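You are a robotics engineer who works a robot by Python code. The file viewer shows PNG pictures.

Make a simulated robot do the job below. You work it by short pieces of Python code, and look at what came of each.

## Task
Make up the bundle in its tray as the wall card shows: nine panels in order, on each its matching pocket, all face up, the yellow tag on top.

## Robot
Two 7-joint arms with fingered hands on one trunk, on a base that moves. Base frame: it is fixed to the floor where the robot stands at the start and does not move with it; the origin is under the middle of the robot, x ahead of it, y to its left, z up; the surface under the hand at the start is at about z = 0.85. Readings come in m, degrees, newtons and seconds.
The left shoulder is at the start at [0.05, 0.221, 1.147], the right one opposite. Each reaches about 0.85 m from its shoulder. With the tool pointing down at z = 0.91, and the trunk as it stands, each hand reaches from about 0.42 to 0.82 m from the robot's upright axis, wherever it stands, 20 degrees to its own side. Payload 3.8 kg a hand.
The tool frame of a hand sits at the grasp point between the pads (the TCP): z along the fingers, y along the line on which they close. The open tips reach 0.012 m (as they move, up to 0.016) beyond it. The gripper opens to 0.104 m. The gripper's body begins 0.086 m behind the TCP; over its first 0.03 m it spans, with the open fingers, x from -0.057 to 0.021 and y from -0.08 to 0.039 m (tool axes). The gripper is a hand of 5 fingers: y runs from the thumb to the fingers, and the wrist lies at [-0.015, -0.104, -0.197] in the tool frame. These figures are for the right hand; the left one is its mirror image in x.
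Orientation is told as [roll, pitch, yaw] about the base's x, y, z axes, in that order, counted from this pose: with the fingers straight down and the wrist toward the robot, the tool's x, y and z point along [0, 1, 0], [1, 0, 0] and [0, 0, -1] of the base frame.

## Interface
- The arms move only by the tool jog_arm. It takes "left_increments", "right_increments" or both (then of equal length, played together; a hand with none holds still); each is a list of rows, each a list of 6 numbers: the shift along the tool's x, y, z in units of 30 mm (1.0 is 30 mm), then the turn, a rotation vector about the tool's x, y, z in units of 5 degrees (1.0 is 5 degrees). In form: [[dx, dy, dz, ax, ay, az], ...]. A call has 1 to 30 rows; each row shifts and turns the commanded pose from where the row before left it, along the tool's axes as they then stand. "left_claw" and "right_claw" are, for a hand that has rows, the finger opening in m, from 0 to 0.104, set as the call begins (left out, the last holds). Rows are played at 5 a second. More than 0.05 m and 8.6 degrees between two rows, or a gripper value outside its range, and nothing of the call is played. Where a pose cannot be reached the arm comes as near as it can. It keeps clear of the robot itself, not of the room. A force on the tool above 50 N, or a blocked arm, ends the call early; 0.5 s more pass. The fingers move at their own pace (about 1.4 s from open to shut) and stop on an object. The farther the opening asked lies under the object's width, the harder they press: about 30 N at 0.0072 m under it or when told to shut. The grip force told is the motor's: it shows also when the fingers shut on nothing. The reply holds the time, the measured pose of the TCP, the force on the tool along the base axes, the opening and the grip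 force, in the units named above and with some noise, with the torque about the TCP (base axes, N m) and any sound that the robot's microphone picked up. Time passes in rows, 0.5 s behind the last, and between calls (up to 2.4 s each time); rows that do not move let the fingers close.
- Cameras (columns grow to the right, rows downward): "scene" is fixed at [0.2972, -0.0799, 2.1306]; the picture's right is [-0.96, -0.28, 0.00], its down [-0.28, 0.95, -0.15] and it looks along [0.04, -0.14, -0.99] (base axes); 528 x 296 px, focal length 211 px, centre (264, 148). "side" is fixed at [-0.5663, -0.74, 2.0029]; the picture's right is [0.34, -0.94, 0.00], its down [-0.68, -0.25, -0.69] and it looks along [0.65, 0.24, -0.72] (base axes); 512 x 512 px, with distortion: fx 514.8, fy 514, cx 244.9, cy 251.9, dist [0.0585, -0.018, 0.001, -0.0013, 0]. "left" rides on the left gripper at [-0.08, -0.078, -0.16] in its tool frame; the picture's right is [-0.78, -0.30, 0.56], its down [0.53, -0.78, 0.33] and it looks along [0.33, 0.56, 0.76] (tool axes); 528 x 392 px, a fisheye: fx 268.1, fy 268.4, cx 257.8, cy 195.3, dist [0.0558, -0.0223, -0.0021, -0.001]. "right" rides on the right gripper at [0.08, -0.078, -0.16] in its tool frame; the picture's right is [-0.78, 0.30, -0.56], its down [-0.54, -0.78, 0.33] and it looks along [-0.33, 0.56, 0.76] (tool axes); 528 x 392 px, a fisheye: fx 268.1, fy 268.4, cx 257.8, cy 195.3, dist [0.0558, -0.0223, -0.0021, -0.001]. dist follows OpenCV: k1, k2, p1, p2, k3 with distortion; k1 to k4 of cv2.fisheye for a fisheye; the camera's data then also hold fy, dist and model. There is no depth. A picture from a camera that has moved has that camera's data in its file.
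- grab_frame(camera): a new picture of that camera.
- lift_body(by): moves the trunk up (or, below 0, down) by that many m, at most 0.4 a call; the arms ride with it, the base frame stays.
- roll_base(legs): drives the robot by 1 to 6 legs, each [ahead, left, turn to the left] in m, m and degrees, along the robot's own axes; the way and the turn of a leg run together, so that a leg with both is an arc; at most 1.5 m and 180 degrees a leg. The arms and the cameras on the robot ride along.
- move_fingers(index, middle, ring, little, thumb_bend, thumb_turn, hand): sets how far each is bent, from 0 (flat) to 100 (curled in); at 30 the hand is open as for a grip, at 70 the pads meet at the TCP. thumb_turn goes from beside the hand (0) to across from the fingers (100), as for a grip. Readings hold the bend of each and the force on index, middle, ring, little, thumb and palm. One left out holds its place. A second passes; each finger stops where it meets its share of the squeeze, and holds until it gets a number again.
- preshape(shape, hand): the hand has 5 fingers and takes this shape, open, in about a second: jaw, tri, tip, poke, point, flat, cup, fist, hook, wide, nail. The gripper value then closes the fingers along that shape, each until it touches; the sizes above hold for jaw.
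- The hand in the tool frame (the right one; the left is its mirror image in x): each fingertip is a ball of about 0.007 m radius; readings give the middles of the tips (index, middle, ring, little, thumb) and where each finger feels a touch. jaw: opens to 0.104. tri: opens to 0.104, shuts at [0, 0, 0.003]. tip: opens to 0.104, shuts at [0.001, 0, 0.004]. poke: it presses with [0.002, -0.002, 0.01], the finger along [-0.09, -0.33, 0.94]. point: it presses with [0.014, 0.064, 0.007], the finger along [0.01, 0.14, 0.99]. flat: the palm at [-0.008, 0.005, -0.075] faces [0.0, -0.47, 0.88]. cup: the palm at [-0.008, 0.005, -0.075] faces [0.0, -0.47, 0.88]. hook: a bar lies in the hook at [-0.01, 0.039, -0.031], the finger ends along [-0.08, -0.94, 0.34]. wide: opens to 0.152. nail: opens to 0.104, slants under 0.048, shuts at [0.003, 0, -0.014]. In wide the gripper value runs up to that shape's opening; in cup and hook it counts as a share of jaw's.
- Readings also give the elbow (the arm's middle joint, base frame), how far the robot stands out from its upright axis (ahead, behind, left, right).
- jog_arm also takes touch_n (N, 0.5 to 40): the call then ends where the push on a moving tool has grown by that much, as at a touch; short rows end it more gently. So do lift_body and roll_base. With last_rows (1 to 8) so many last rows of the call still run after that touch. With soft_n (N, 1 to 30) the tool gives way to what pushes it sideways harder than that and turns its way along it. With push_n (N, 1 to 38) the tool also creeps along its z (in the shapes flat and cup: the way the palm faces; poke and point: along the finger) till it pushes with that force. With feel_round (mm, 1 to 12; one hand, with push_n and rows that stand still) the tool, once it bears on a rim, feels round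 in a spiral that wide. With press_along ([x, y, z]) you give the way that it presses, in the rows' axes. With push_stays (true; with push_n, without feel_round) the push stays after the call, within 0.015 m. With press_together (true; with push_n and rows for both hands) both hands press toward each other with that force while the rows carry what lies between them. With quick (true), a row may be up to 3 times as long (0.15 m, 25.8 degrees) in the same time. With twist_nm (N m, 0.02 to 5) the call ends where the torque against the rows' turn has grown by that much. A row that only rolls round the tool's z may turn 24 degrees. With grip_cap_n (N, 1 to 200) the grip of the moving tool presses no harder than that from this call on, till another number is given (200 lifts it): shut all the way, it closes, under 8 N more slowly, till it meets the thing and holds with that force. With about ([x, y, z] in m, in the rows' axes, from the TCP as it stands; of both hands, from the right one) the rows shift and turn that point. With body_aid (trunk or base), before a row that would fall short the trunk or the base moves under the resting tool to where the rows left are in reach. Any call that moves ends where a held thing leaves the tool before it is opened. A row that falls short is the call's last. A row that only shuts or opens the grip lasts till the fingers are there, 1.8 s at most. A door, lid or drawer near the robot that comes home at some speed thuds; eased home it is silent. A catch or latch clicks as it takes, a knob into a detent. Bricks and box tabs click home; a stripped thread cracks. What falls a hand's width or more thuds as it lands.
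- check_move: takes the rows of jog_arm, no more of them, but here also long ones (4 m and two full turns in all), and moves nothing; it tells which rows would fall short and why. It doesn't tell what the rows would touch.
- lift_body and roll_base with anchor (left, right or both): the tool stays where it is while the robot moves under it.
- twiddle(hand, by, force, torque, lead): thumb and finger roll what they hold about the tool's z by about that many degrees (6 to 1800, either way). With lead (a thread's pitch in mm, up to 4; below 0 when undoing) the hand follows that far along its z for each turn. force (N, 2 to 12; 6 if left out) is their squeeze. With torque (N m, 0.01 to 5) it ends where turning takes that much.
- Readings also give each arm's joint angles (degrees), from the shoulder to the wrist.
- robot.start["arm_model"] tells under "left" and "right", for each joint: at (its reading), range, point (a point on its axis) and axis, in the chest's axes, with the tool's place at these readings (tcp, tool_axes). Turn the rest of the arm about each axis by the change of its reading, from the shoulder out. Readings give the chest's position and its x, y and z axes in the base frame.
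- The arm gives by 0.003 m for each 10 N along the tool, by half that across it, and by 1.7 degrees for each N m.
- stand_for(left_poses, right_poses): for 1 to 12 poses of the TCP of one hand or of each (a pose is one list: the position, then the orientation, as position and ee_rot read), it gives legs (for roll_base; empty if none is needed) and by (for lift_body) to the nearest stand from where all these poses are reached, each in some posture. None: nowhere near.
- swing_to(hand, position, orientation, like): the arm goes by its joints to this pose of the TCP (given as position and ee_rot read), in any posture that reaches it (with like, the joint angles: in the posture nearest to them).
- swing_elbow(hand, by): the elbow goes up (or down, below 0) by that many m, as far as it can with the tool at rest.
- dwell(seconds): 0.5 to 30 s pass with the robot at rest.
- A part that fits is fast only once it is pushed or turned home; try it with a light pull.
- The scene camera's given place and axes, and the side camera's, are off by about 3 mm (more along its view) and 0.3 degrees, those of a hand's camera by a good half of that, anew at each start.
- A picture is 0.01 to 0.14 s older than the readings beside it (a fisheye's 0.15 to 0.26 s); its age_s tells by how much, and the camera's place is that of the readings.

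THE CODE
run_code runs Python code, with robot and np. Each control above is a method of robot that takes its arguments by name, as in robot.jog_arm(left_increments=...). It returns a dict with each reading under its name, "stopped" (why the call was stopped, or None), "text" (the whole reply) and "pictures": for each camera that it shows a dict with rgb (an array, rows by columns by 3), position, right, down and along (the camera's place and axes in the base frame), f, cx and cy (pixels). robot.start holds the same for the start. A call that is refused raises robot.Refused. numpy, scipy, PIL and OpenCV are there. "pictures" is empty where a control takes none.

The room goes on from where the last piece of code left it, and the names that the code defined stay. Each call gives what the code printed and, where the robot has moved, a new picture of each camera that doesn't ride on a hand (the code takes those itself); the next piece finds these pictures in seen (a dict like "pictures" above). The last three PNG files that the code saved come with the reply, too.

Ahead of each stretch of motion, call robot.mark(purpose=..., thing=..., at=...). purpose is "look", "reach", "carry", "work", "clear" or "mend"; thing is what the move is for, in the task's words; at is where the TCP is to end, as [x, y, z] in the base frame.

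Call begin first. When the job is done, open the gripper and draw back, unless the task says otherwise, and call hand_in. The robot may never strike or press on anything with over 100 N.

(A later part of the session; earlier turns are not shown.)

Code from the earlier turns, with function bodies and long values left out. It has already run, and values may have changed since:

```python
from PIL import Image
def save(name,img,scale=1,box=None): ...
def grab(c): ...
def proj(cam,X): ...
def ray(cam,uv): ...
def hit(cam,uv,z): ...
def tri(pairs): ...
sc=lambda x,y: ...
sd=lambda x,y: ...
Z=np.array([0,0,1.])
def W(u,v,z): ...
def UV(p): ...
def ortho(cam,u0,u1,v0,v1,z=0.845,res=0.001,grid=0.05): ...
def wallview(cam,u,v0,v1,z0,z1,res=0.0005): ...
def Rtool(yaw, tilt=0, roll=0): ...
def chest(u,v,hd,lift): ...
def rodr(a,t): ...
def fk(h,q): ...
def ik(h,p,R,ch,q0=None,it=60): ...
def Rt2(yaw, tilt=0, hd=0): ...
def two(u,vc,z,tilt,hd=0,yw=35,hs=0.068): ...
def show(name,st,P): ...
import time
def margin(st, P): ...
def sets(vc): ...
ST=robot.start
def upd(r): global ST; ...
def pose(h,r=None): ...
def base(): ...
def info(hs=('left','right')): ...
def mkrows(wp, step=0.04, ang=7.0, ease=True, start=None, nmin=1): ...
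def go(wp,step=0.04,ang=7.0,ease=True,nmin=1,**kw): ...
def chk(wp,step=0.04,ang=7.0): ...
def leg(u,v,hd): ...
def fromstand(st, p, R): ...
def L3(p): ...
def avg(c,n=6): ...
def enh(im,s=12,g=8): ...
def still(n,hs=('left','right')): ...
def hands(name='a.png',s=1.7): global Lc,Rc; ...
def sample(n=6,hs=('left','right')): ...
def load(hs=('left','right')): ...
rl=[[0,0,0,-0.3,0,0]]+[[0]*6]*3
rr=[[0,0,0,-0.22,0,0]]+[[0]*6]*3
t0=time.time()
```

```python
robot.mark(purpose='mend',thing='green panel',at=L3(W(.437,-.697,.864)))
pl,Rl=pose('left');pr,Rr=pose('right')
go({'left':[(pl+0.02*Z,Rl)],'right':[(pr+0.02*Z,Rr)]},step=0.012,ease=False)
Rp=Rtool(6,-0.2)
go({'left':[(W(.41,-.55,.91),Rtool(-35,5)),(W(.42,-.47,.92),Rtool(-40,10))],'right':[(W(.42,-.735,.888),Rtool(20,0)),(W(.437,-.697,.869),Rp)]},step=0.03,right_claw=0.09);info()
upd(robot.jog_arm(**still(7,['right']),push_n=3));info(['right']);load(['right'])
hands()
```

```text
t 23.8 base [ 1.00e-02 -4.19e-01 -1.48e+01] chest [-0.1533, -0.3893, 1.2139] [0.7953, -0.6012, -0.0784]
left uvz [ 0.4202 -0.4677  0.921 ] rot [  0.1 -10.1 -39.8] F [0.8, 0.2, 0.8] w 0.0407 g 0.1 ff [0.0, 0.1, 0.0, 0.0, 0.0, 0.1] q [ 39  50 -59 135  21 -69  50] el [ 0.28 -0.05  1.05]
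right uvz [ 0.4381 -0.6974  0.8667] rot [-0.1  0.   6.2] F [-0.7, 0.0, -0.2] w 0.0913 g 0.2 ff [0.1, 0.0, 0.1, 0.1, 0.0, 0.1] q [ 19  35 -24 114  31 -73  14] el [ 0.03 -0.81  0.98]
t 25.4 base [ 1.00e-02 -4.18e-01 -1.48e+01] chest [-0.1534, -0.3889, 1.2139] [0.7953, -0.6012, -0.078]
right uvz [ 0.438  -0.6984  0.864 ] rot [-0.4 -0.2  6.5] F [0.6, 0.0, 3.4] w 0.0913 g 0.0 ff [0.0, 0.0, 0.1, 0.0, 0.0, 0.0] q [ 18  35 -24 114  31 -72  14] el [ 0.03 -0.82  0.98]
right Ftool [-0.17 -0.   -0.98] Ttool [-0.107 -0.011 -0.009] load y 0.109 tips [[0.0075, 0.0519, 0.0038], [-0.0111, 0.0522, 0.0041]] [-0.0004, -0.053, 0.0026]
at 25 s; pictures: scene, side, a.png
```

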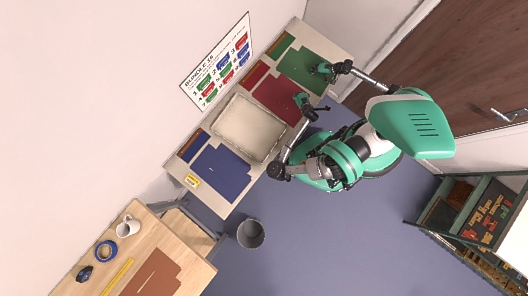

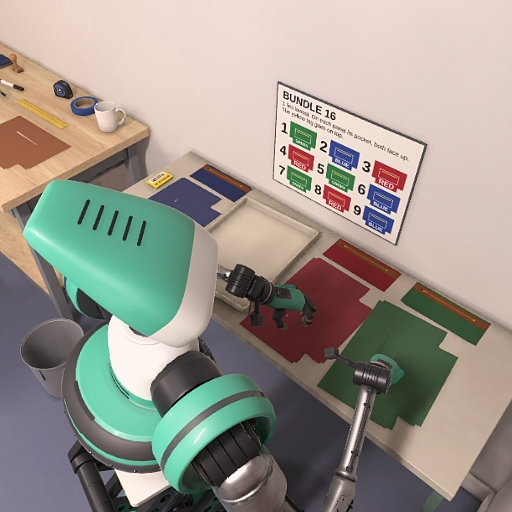

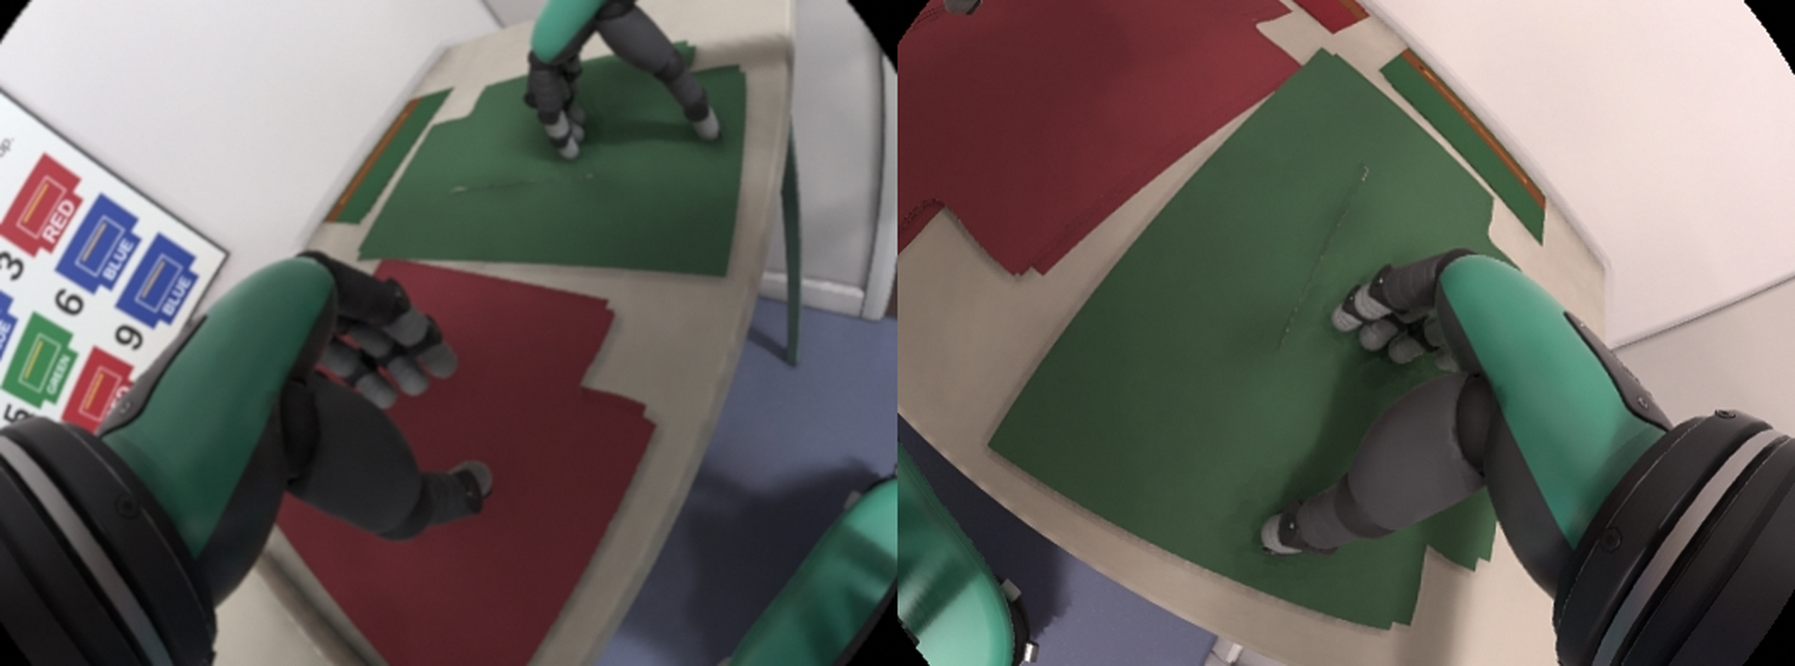

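```python
upd(robot.jog_arm(right_increments=[[0,0,0,-0.07,0,0]]+[[0]*6]*3,push_n=3));info(['right']);load(['right'])
robot.mark(purpose='work',thing='green panel',at=L3(W(.437,-.697,.864)))
t0=time.time()
upd(robot.jog_arm(**still(1,['right']),right_claw=0.068,push_n=3));info(['right']);load(['right']);print(time.time()-t0)
hands()
```

```text
t 26.7 base [ 1.00e-02 -4.18e-01 -1.48e+01] chest [-0.1536, -0.3888, 1.214] [0.7953, -0.6012, -0.0778]
right uvz [ 0.4382 -0.6983  0.8638] rot [-0.4 -0.3  6.5] F [-0.2, 0.1, 4.6] w 0.0909 g 0.2 ff [0.0, 0.1, 0.0, 0.0, 0.0, 0.0] q [ 18  35 -24 114  31 -72  14] el [ 0.03 -0.82  0.98]
right Ftool [ 0.43 -0.07 -3.13] Ttool [ 0.007 -0.012 -0.   ] load y -0.002 tips [[0.0075, 0.0519, 0.0038], [-0.0111, 0.0522, 0.0041]] [-0.0004, -0.053, 0.0026]
t 27.4 base [ 1.00e-02 -4.19e-01 -1.48e+01] chest [-0.1538, -0.3874, 1.2138] [0.7953, -0.6013, -0.0774]
right uvz [ 0.4375 -0.6977  0.864 ] rot [-0.4  0.   6.3] F [-0.8, 0.2, 5.5] w 0.0737 g 29.9 ff [0.0, 0.0, 0.0, 0.1, 0.1, 0.0] q [ 19  35 -24 114  31 -73  14] el [ 0.03 -0.81  0.98]
right Ftool [-0.07 -0.82 -5.5 ] Ttool [ 0.2    0.047 -0.021] load y -0.036 tips [[0.0063, 0.0367, 0.0048], [-0.0107, 0.043, 0.0045]] [-0.0004, -0.0308, 0.0047]
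3.879260301589966
at 28 s; pictures: scene, side, a.png
```

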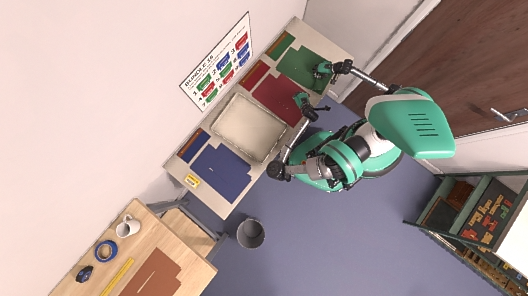

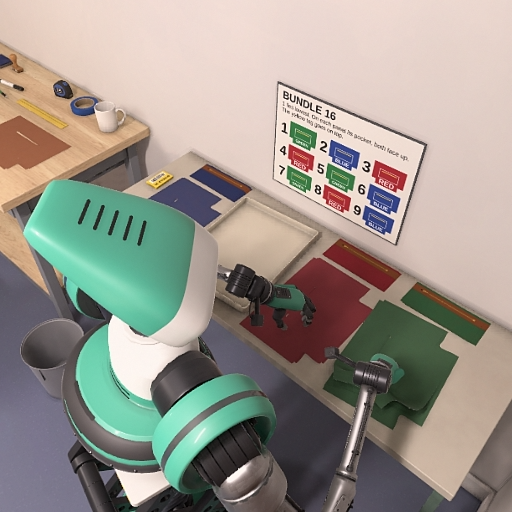

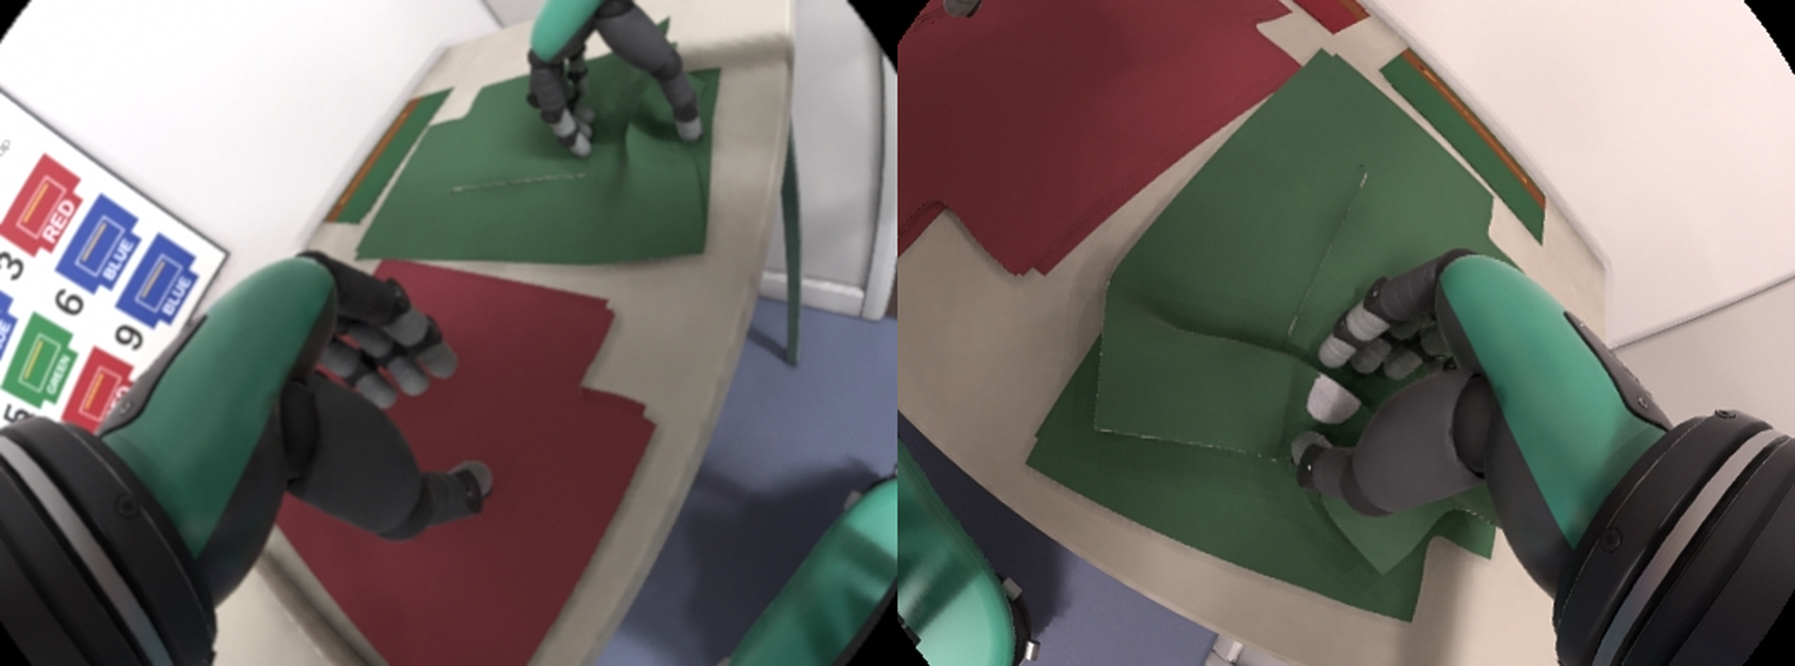

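```python
hands()
Sc=grab('side')
save('b.png',Rc['rgb'],5,(60,140,400,392))
save('c.png',np.hstack([np.array(Image.fromarray(Lc['rgb']).crop((260,0,460,170)).resize((800,680),Image.LANCZOS)),np.array(Image.fromarray(Sc['rgb']).crop((310,300,470,436)).resize((800,680),Image.LANCZOS))]))
```

```text
at 28 s; pictures: a.png, b.png, c.png
```

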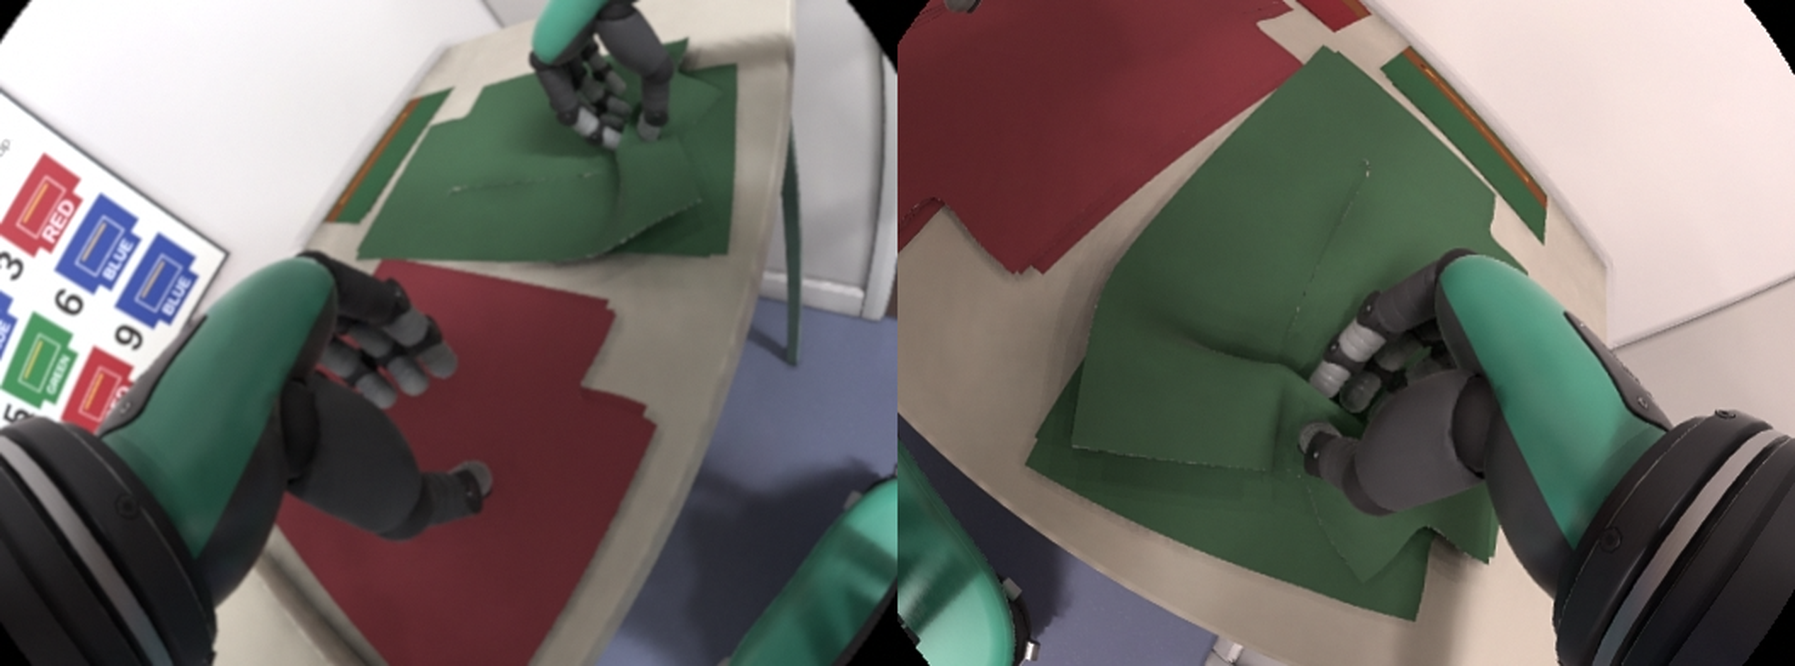

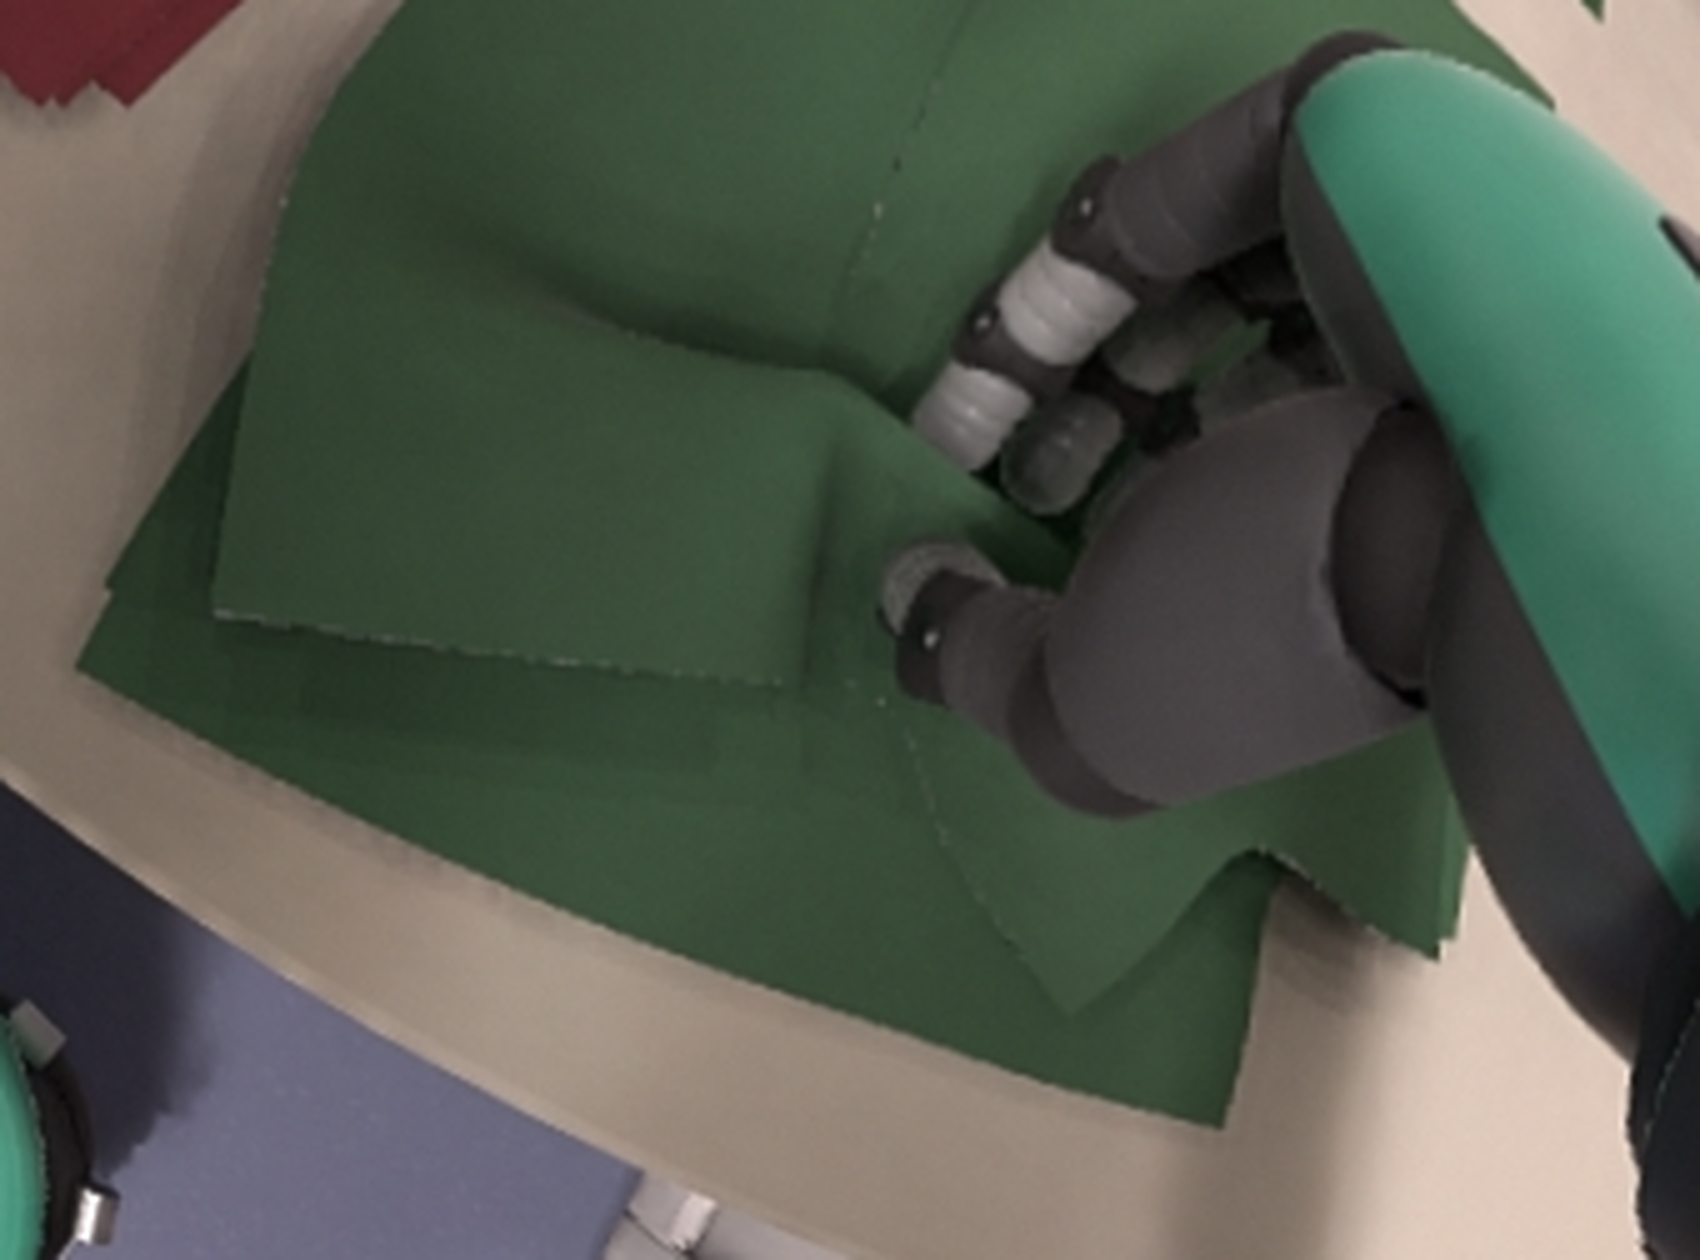

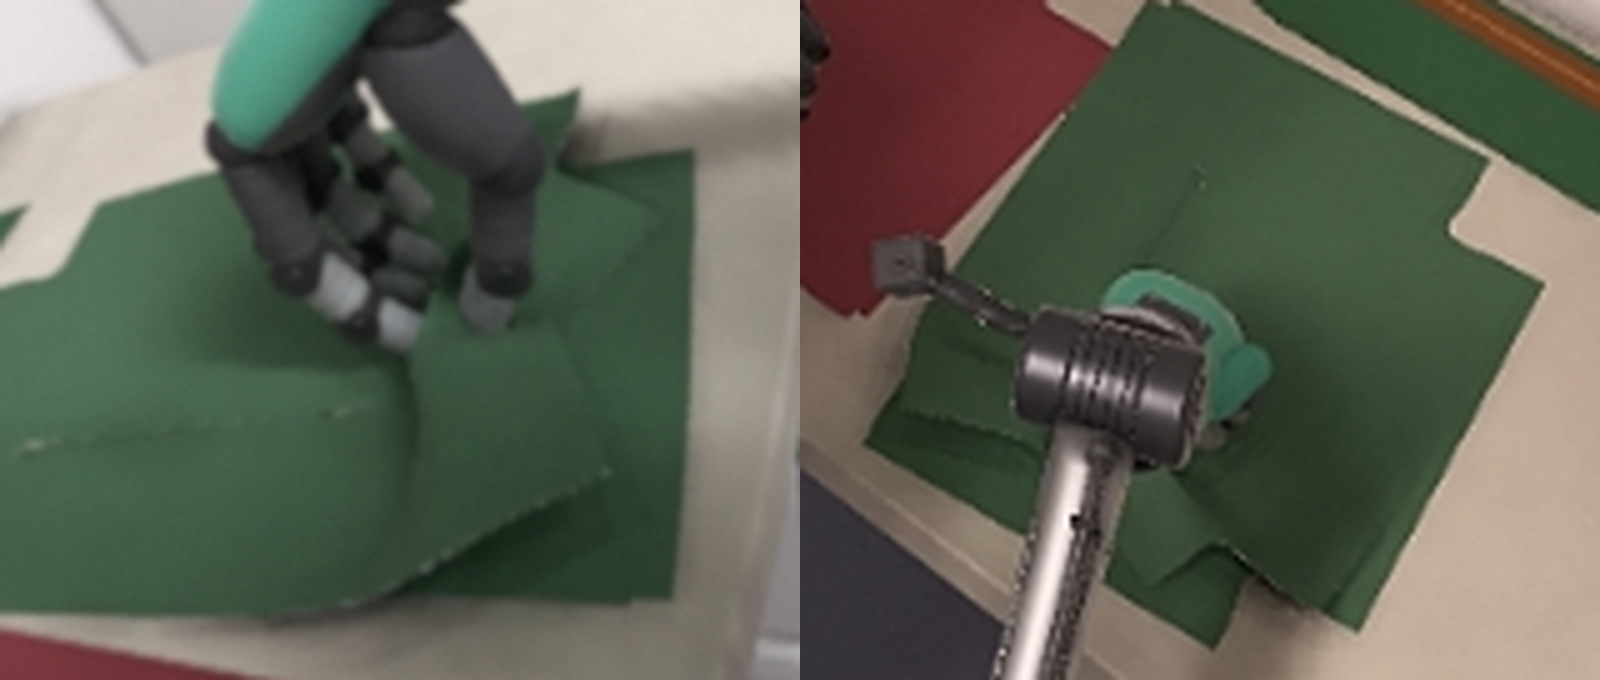

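```python
t0=time.time()
upd(robot.jog_arm(**still(1,['right']),right_claw=0.0));info(['right']);load(['right']);print(ST['right_bend'])
robot.mark(purpose='carry',thing='green panel',at=L3(W(.45,-.696,.91)))
pr,Rr=pose('right')
go({'right':[(pr+0.015*Z,Rr),(W(.45,-.696,.91),Rtool(6,5))]},step=0.015);info(['right']);load(['right']);print(time.time()-t0)
hands()
save('b.png',Rc['rgb'],4,(40,100,400,392))
```

```text
t 29.3 base [ 1.00e-02 -4.18e-01 -1.48e+01] chest [-0.153, -0.3888, 1.2132] [0.7953, -0.6012, -0.0782]
right uvz [ 0.4384 -0.6974  0.8633] rot [-0.3  0.   6.4] F [-0.5, 0.2, 1.7] w 0.0118 g 30.2 ff [0.0, 0.0, 0.0, 0.1, 0.0, 0.1] q [ 18  35 -25 114  31 -72  14] el [ 0.03 -0.82  0.98]
right Ftool [-0.11 -0.24 -1.13] Ttool [ 0.015 -0.056  0.01 ] load y -0.014 tips [[0.0038, 0.0092, 0.0022], [-0.0108, 0.0106, 0.0032]] [0.0016, -0.004, -0.0016]
[70.0, 68.0, 69.0, 69.0, 67.0, 100.0]
t 31.1 base [ 1.00e-02 -4.18e-01 -1.48e+01] chest [-0.153, -0.389, 1.2132] [0.7953, -0.6012, -0.0783]
right uvz [ 0.4488 -0.6961  0.9094] rot [ 0.5 -5.2  5.8] F [0.4, -0.1, -0.1] w 0.0042 g 30.1 ff [0.0, 0.0, 0.0, 0.0, 0.0, 0.0] q [ 20  35 -22 118  32 -73  15] el [ 0.04 -0.82  0.98]
right Ftool [0.02 0.4  0.14] Ttool [ 0.01  -0.038  0.037] load y 0.076 tips [[0.0052, 0.0112, 0.0037], [-0.0101, 0.0094, 0.0038]] [0.0022, -0.0019, 0.0004]
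12.953307867050171
at 31 s; pictures: scene, side, a.png, b.png
```

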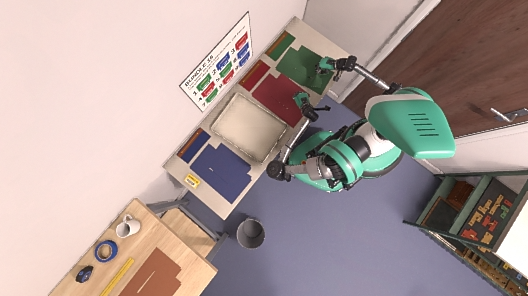

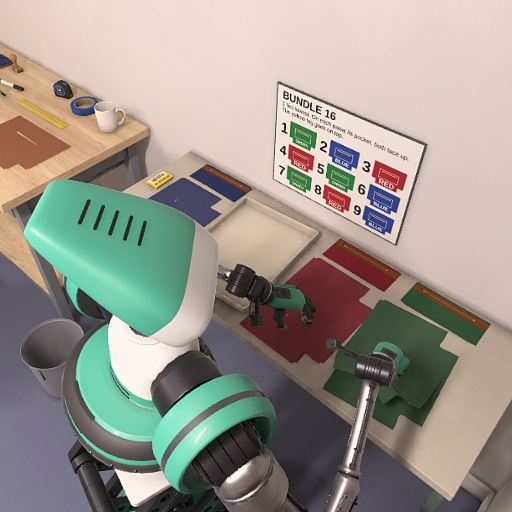

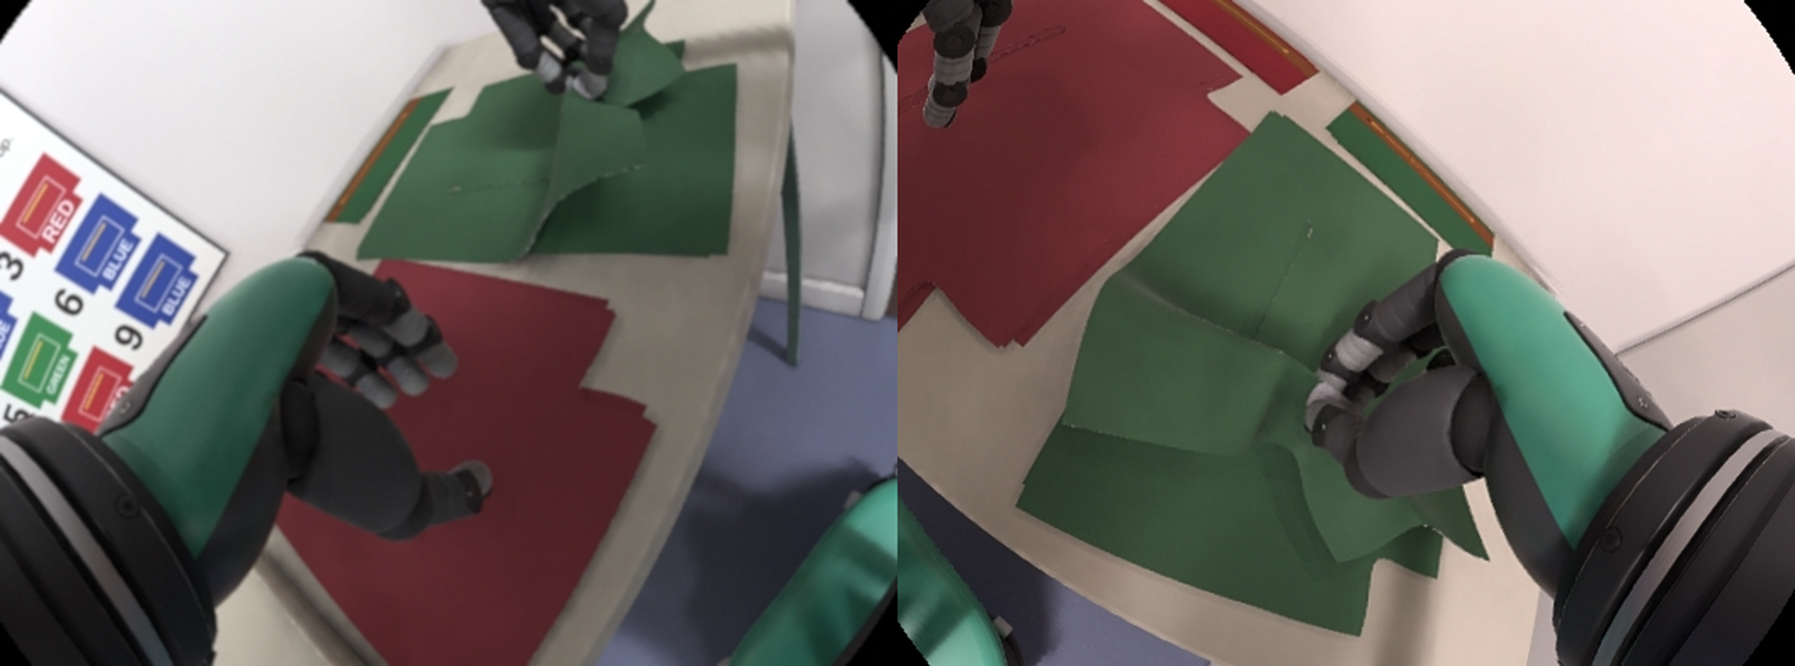

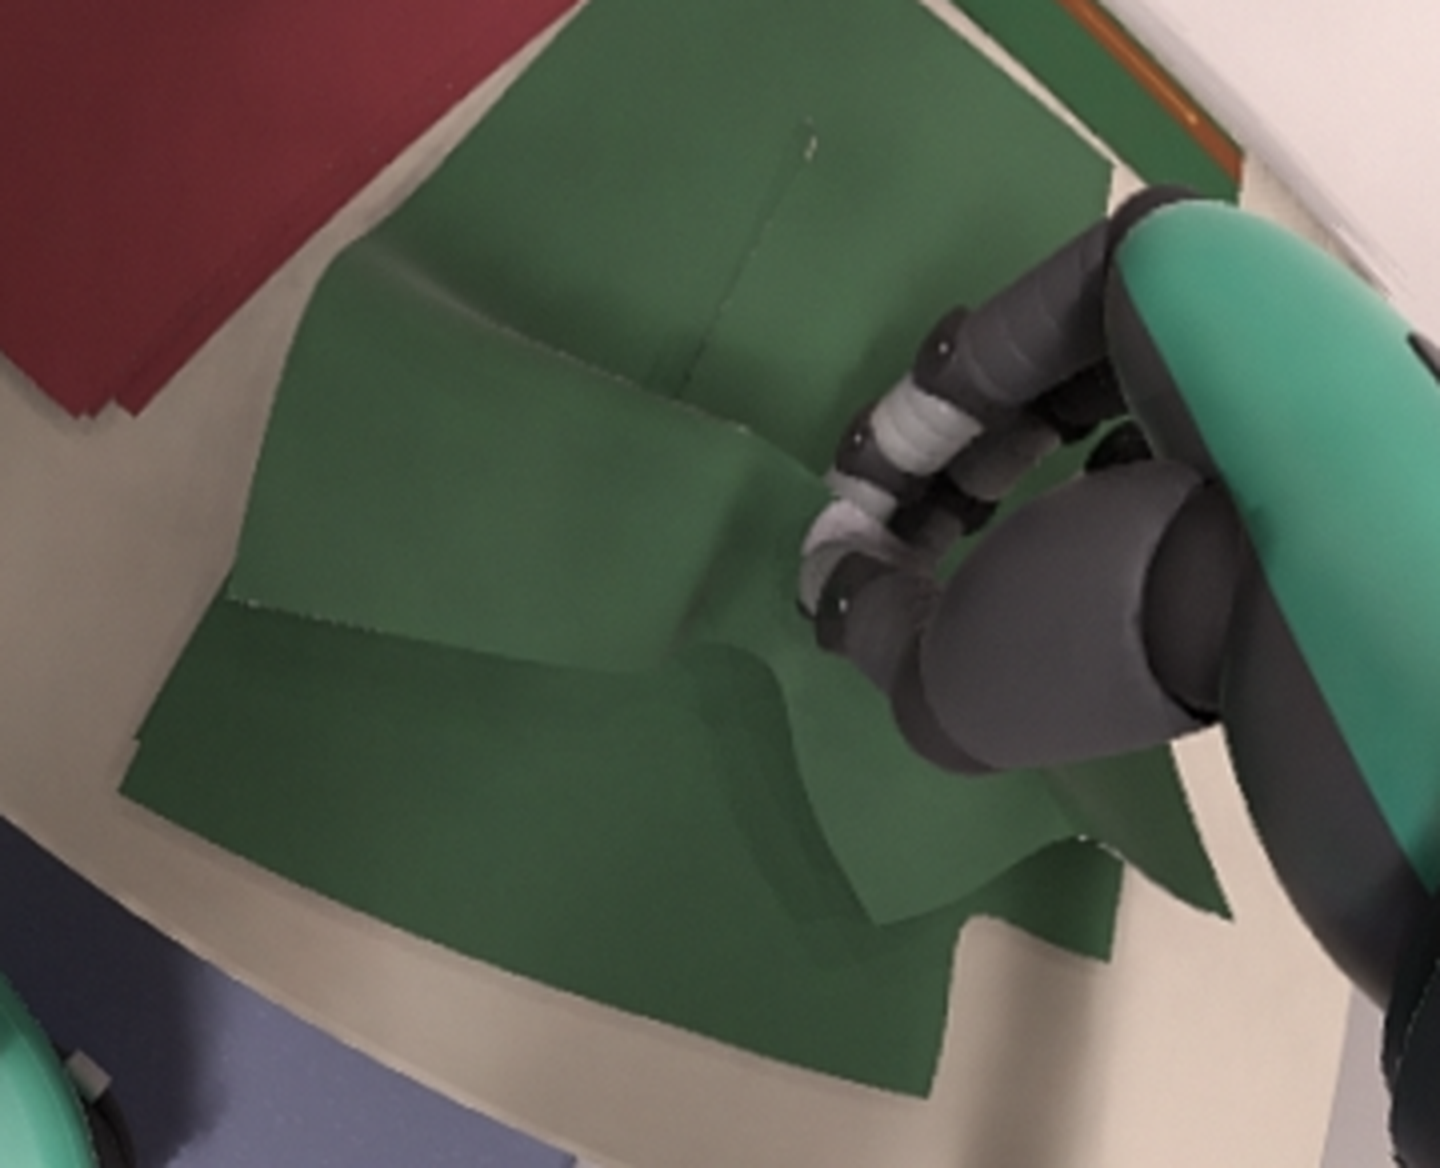

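```python
robot.mark(purpose='carry',thing='green panel',at=L3(W(.63,-.675,1.17)))
wp={'right':[(W(.50,-.69,1.0),Rtool(6,10)),(W(.575,-.682,1.09),Rtool(6,17)),(W(.63,-.675,1.17),Rtool(6,20))],
    'left':[(W(.44,-.42,.96),Rtool(-45,15)),(W(.47,-.36,1.0),Rtool(-52,22)),(W(.50,-.30,1.03),Rtool(-60,28))]}
chk(wp,0.03)
t0=time.time()
go(wp,step=0.03);info();print(time.time()-t0)
hands()
Sc=grab('side');save('b.png',Sc['rgb'],4,(290,180,512,460))
```

```text
every row is in reach
left fingertips at the last pose, as now bent (base frame): [[0.347, -0.492, 1.039], [0.364, -0.489, 1.039], [0.381, -0.486, 1.043], [0.395, -0.479, 1.054], [0.347, -0.442, 1.014]]
right fingertips at the last pose, as now bent (base frame): [[0.341, -0.861, 1.169], [0.336, -0.875, 1.169], [0.325, -0.89, 1.171], [0.317, -0.903, 1.182], [0.327, -0.86, 1.169]]
t 34.3 base [ 1.00e-02 -4.18e-01 -1.48e+01] chest [-0.1528, -0.389, 1.2132] [0.7953, -0.6012, -0.0785]
left uvz [ 0.5008 -0.2986  1.0294] rot [  0.1 -27.8 -60.1] F [0.2, 0.9, 0.2] w 0.0407 g 0.0 ff [0.0, 0.0, 0.0, 0.1, 0.0, 0.1] q [ 50  99 -58 126 138 -18 -56] el [0.17 0.07 1.24]
right uvz [ 0.6309 -0.6732  1.1682] rot [ -0.3 -19.8   6.2] F [-0.3, -0.5, -0.6] w 0.0041 g 29.7 ff [0.0, 0.1, 0.1, 0.1, 0.1, 0.0] q [ 67  15 -26  85  33 -79  10] el [ 0.23 -0.77  1.1 ]
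14.466732025146484
at 36 s; pictures: scene, side, a.png, b.png
```

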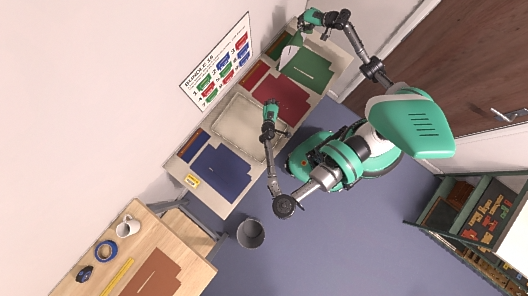

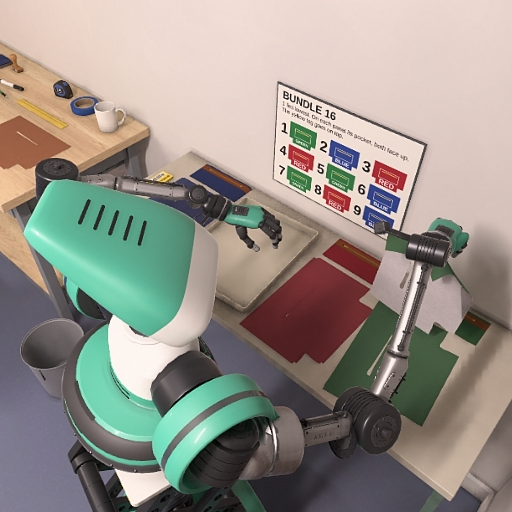

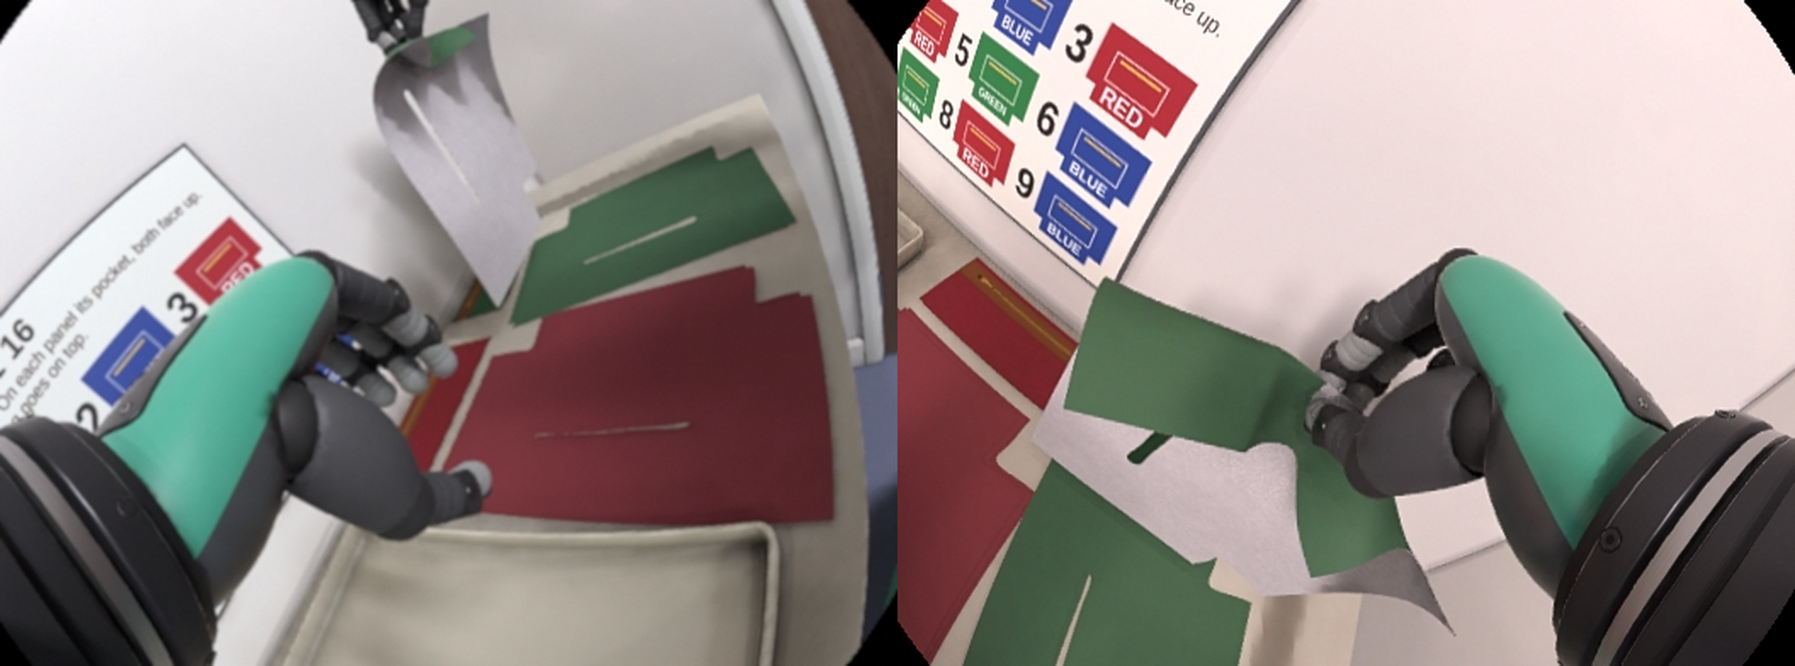

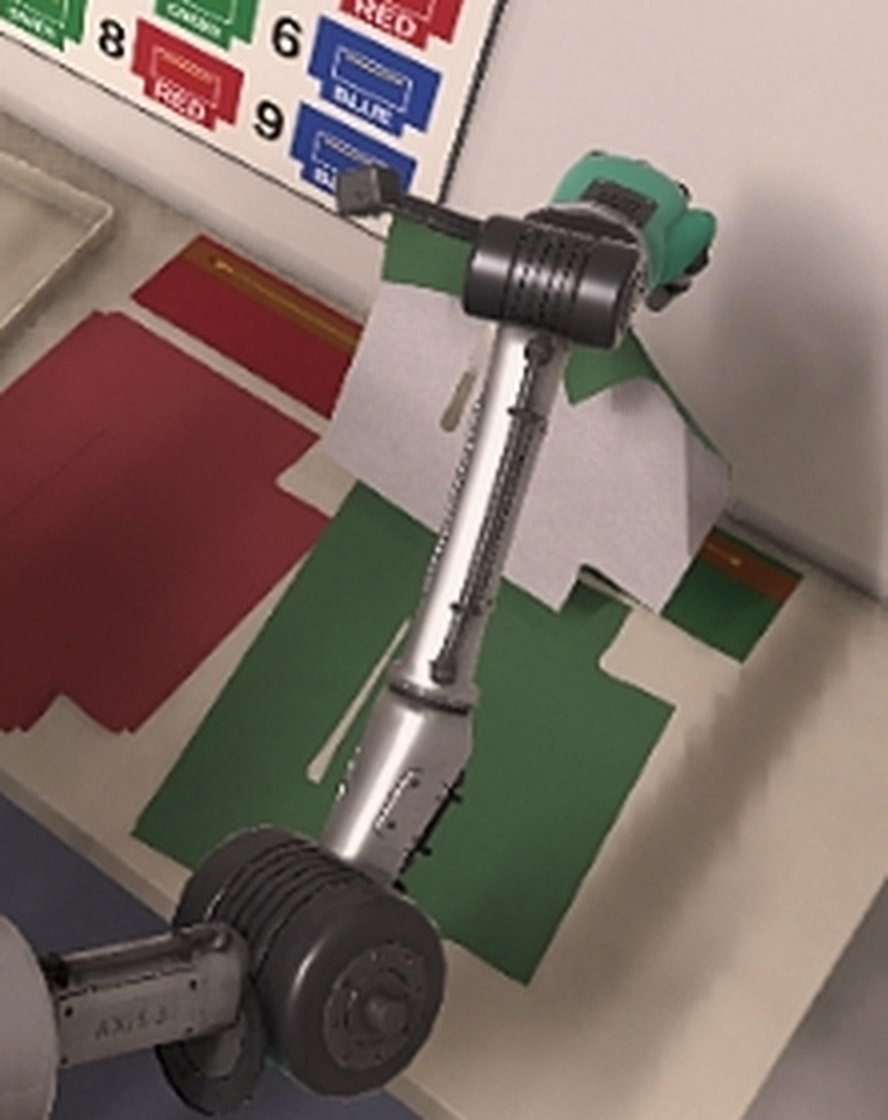

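```python
def hp(x,y,s=1.7):
    # pixel in the side-by-side hand picture -> (cam,uv)
    x=(x+.5)/s-.5;y=(y+.5)/s-.5
    return (Lc,(x,y)) if x<528 else (Rc,(x-528,y))
pr,Rr=pose('right')
for n,prs in [('bottom left',[hp(498,306),hp(1032,441),(Sc,(369.7,292.2))]),('bottom right',[hp(1193,564),(Sc,(429.2,332.2))]),('tab low',[hp(1240,597),(Sc,(454.5,332.7))]),('top left',[hp(1064,408),(Sc,(385.5,250)),hp(428,67)])]:
    X,res=tri(prs);print(n,np.round(UV(X),3),'rel',np.round(UV(X-pr),3),res)
save('a.png',np.hstack([ortho(c,0.30,0.86,-0.89,-0.3,z=0.852,res=0.0007,grid=0.02) for c in (Lc,Sc)]))
```

```text
bottom left [ 0.666 -0.547  0.902] rel [ 0.035  0.126 -0.266] [array([2.2, 0.7]), array([-2.6,  0.9]), array([ 2.1, -1.9])]
bottom right [ 0.66  -0.729  0.886] rel [ 0.03  -0.056 -0.282] [array([-1.3,  0.5]), array([ 0.8, -0.3])]
tab low [ 0.647 -0.775  0.933] rel [ 0.016 -0.102 -0.235] [array([ 7.6, -3.7]), array([-5.,  2.])]
top left [ 0.58  -0.587  1.148] rel [-0.051  0.087 -0.02 ] [array([ 0.7, -4.7]), array([-0.3,  2.2]), array([-1.6, -0.7])]
at 36 s; pictures: a.png
```

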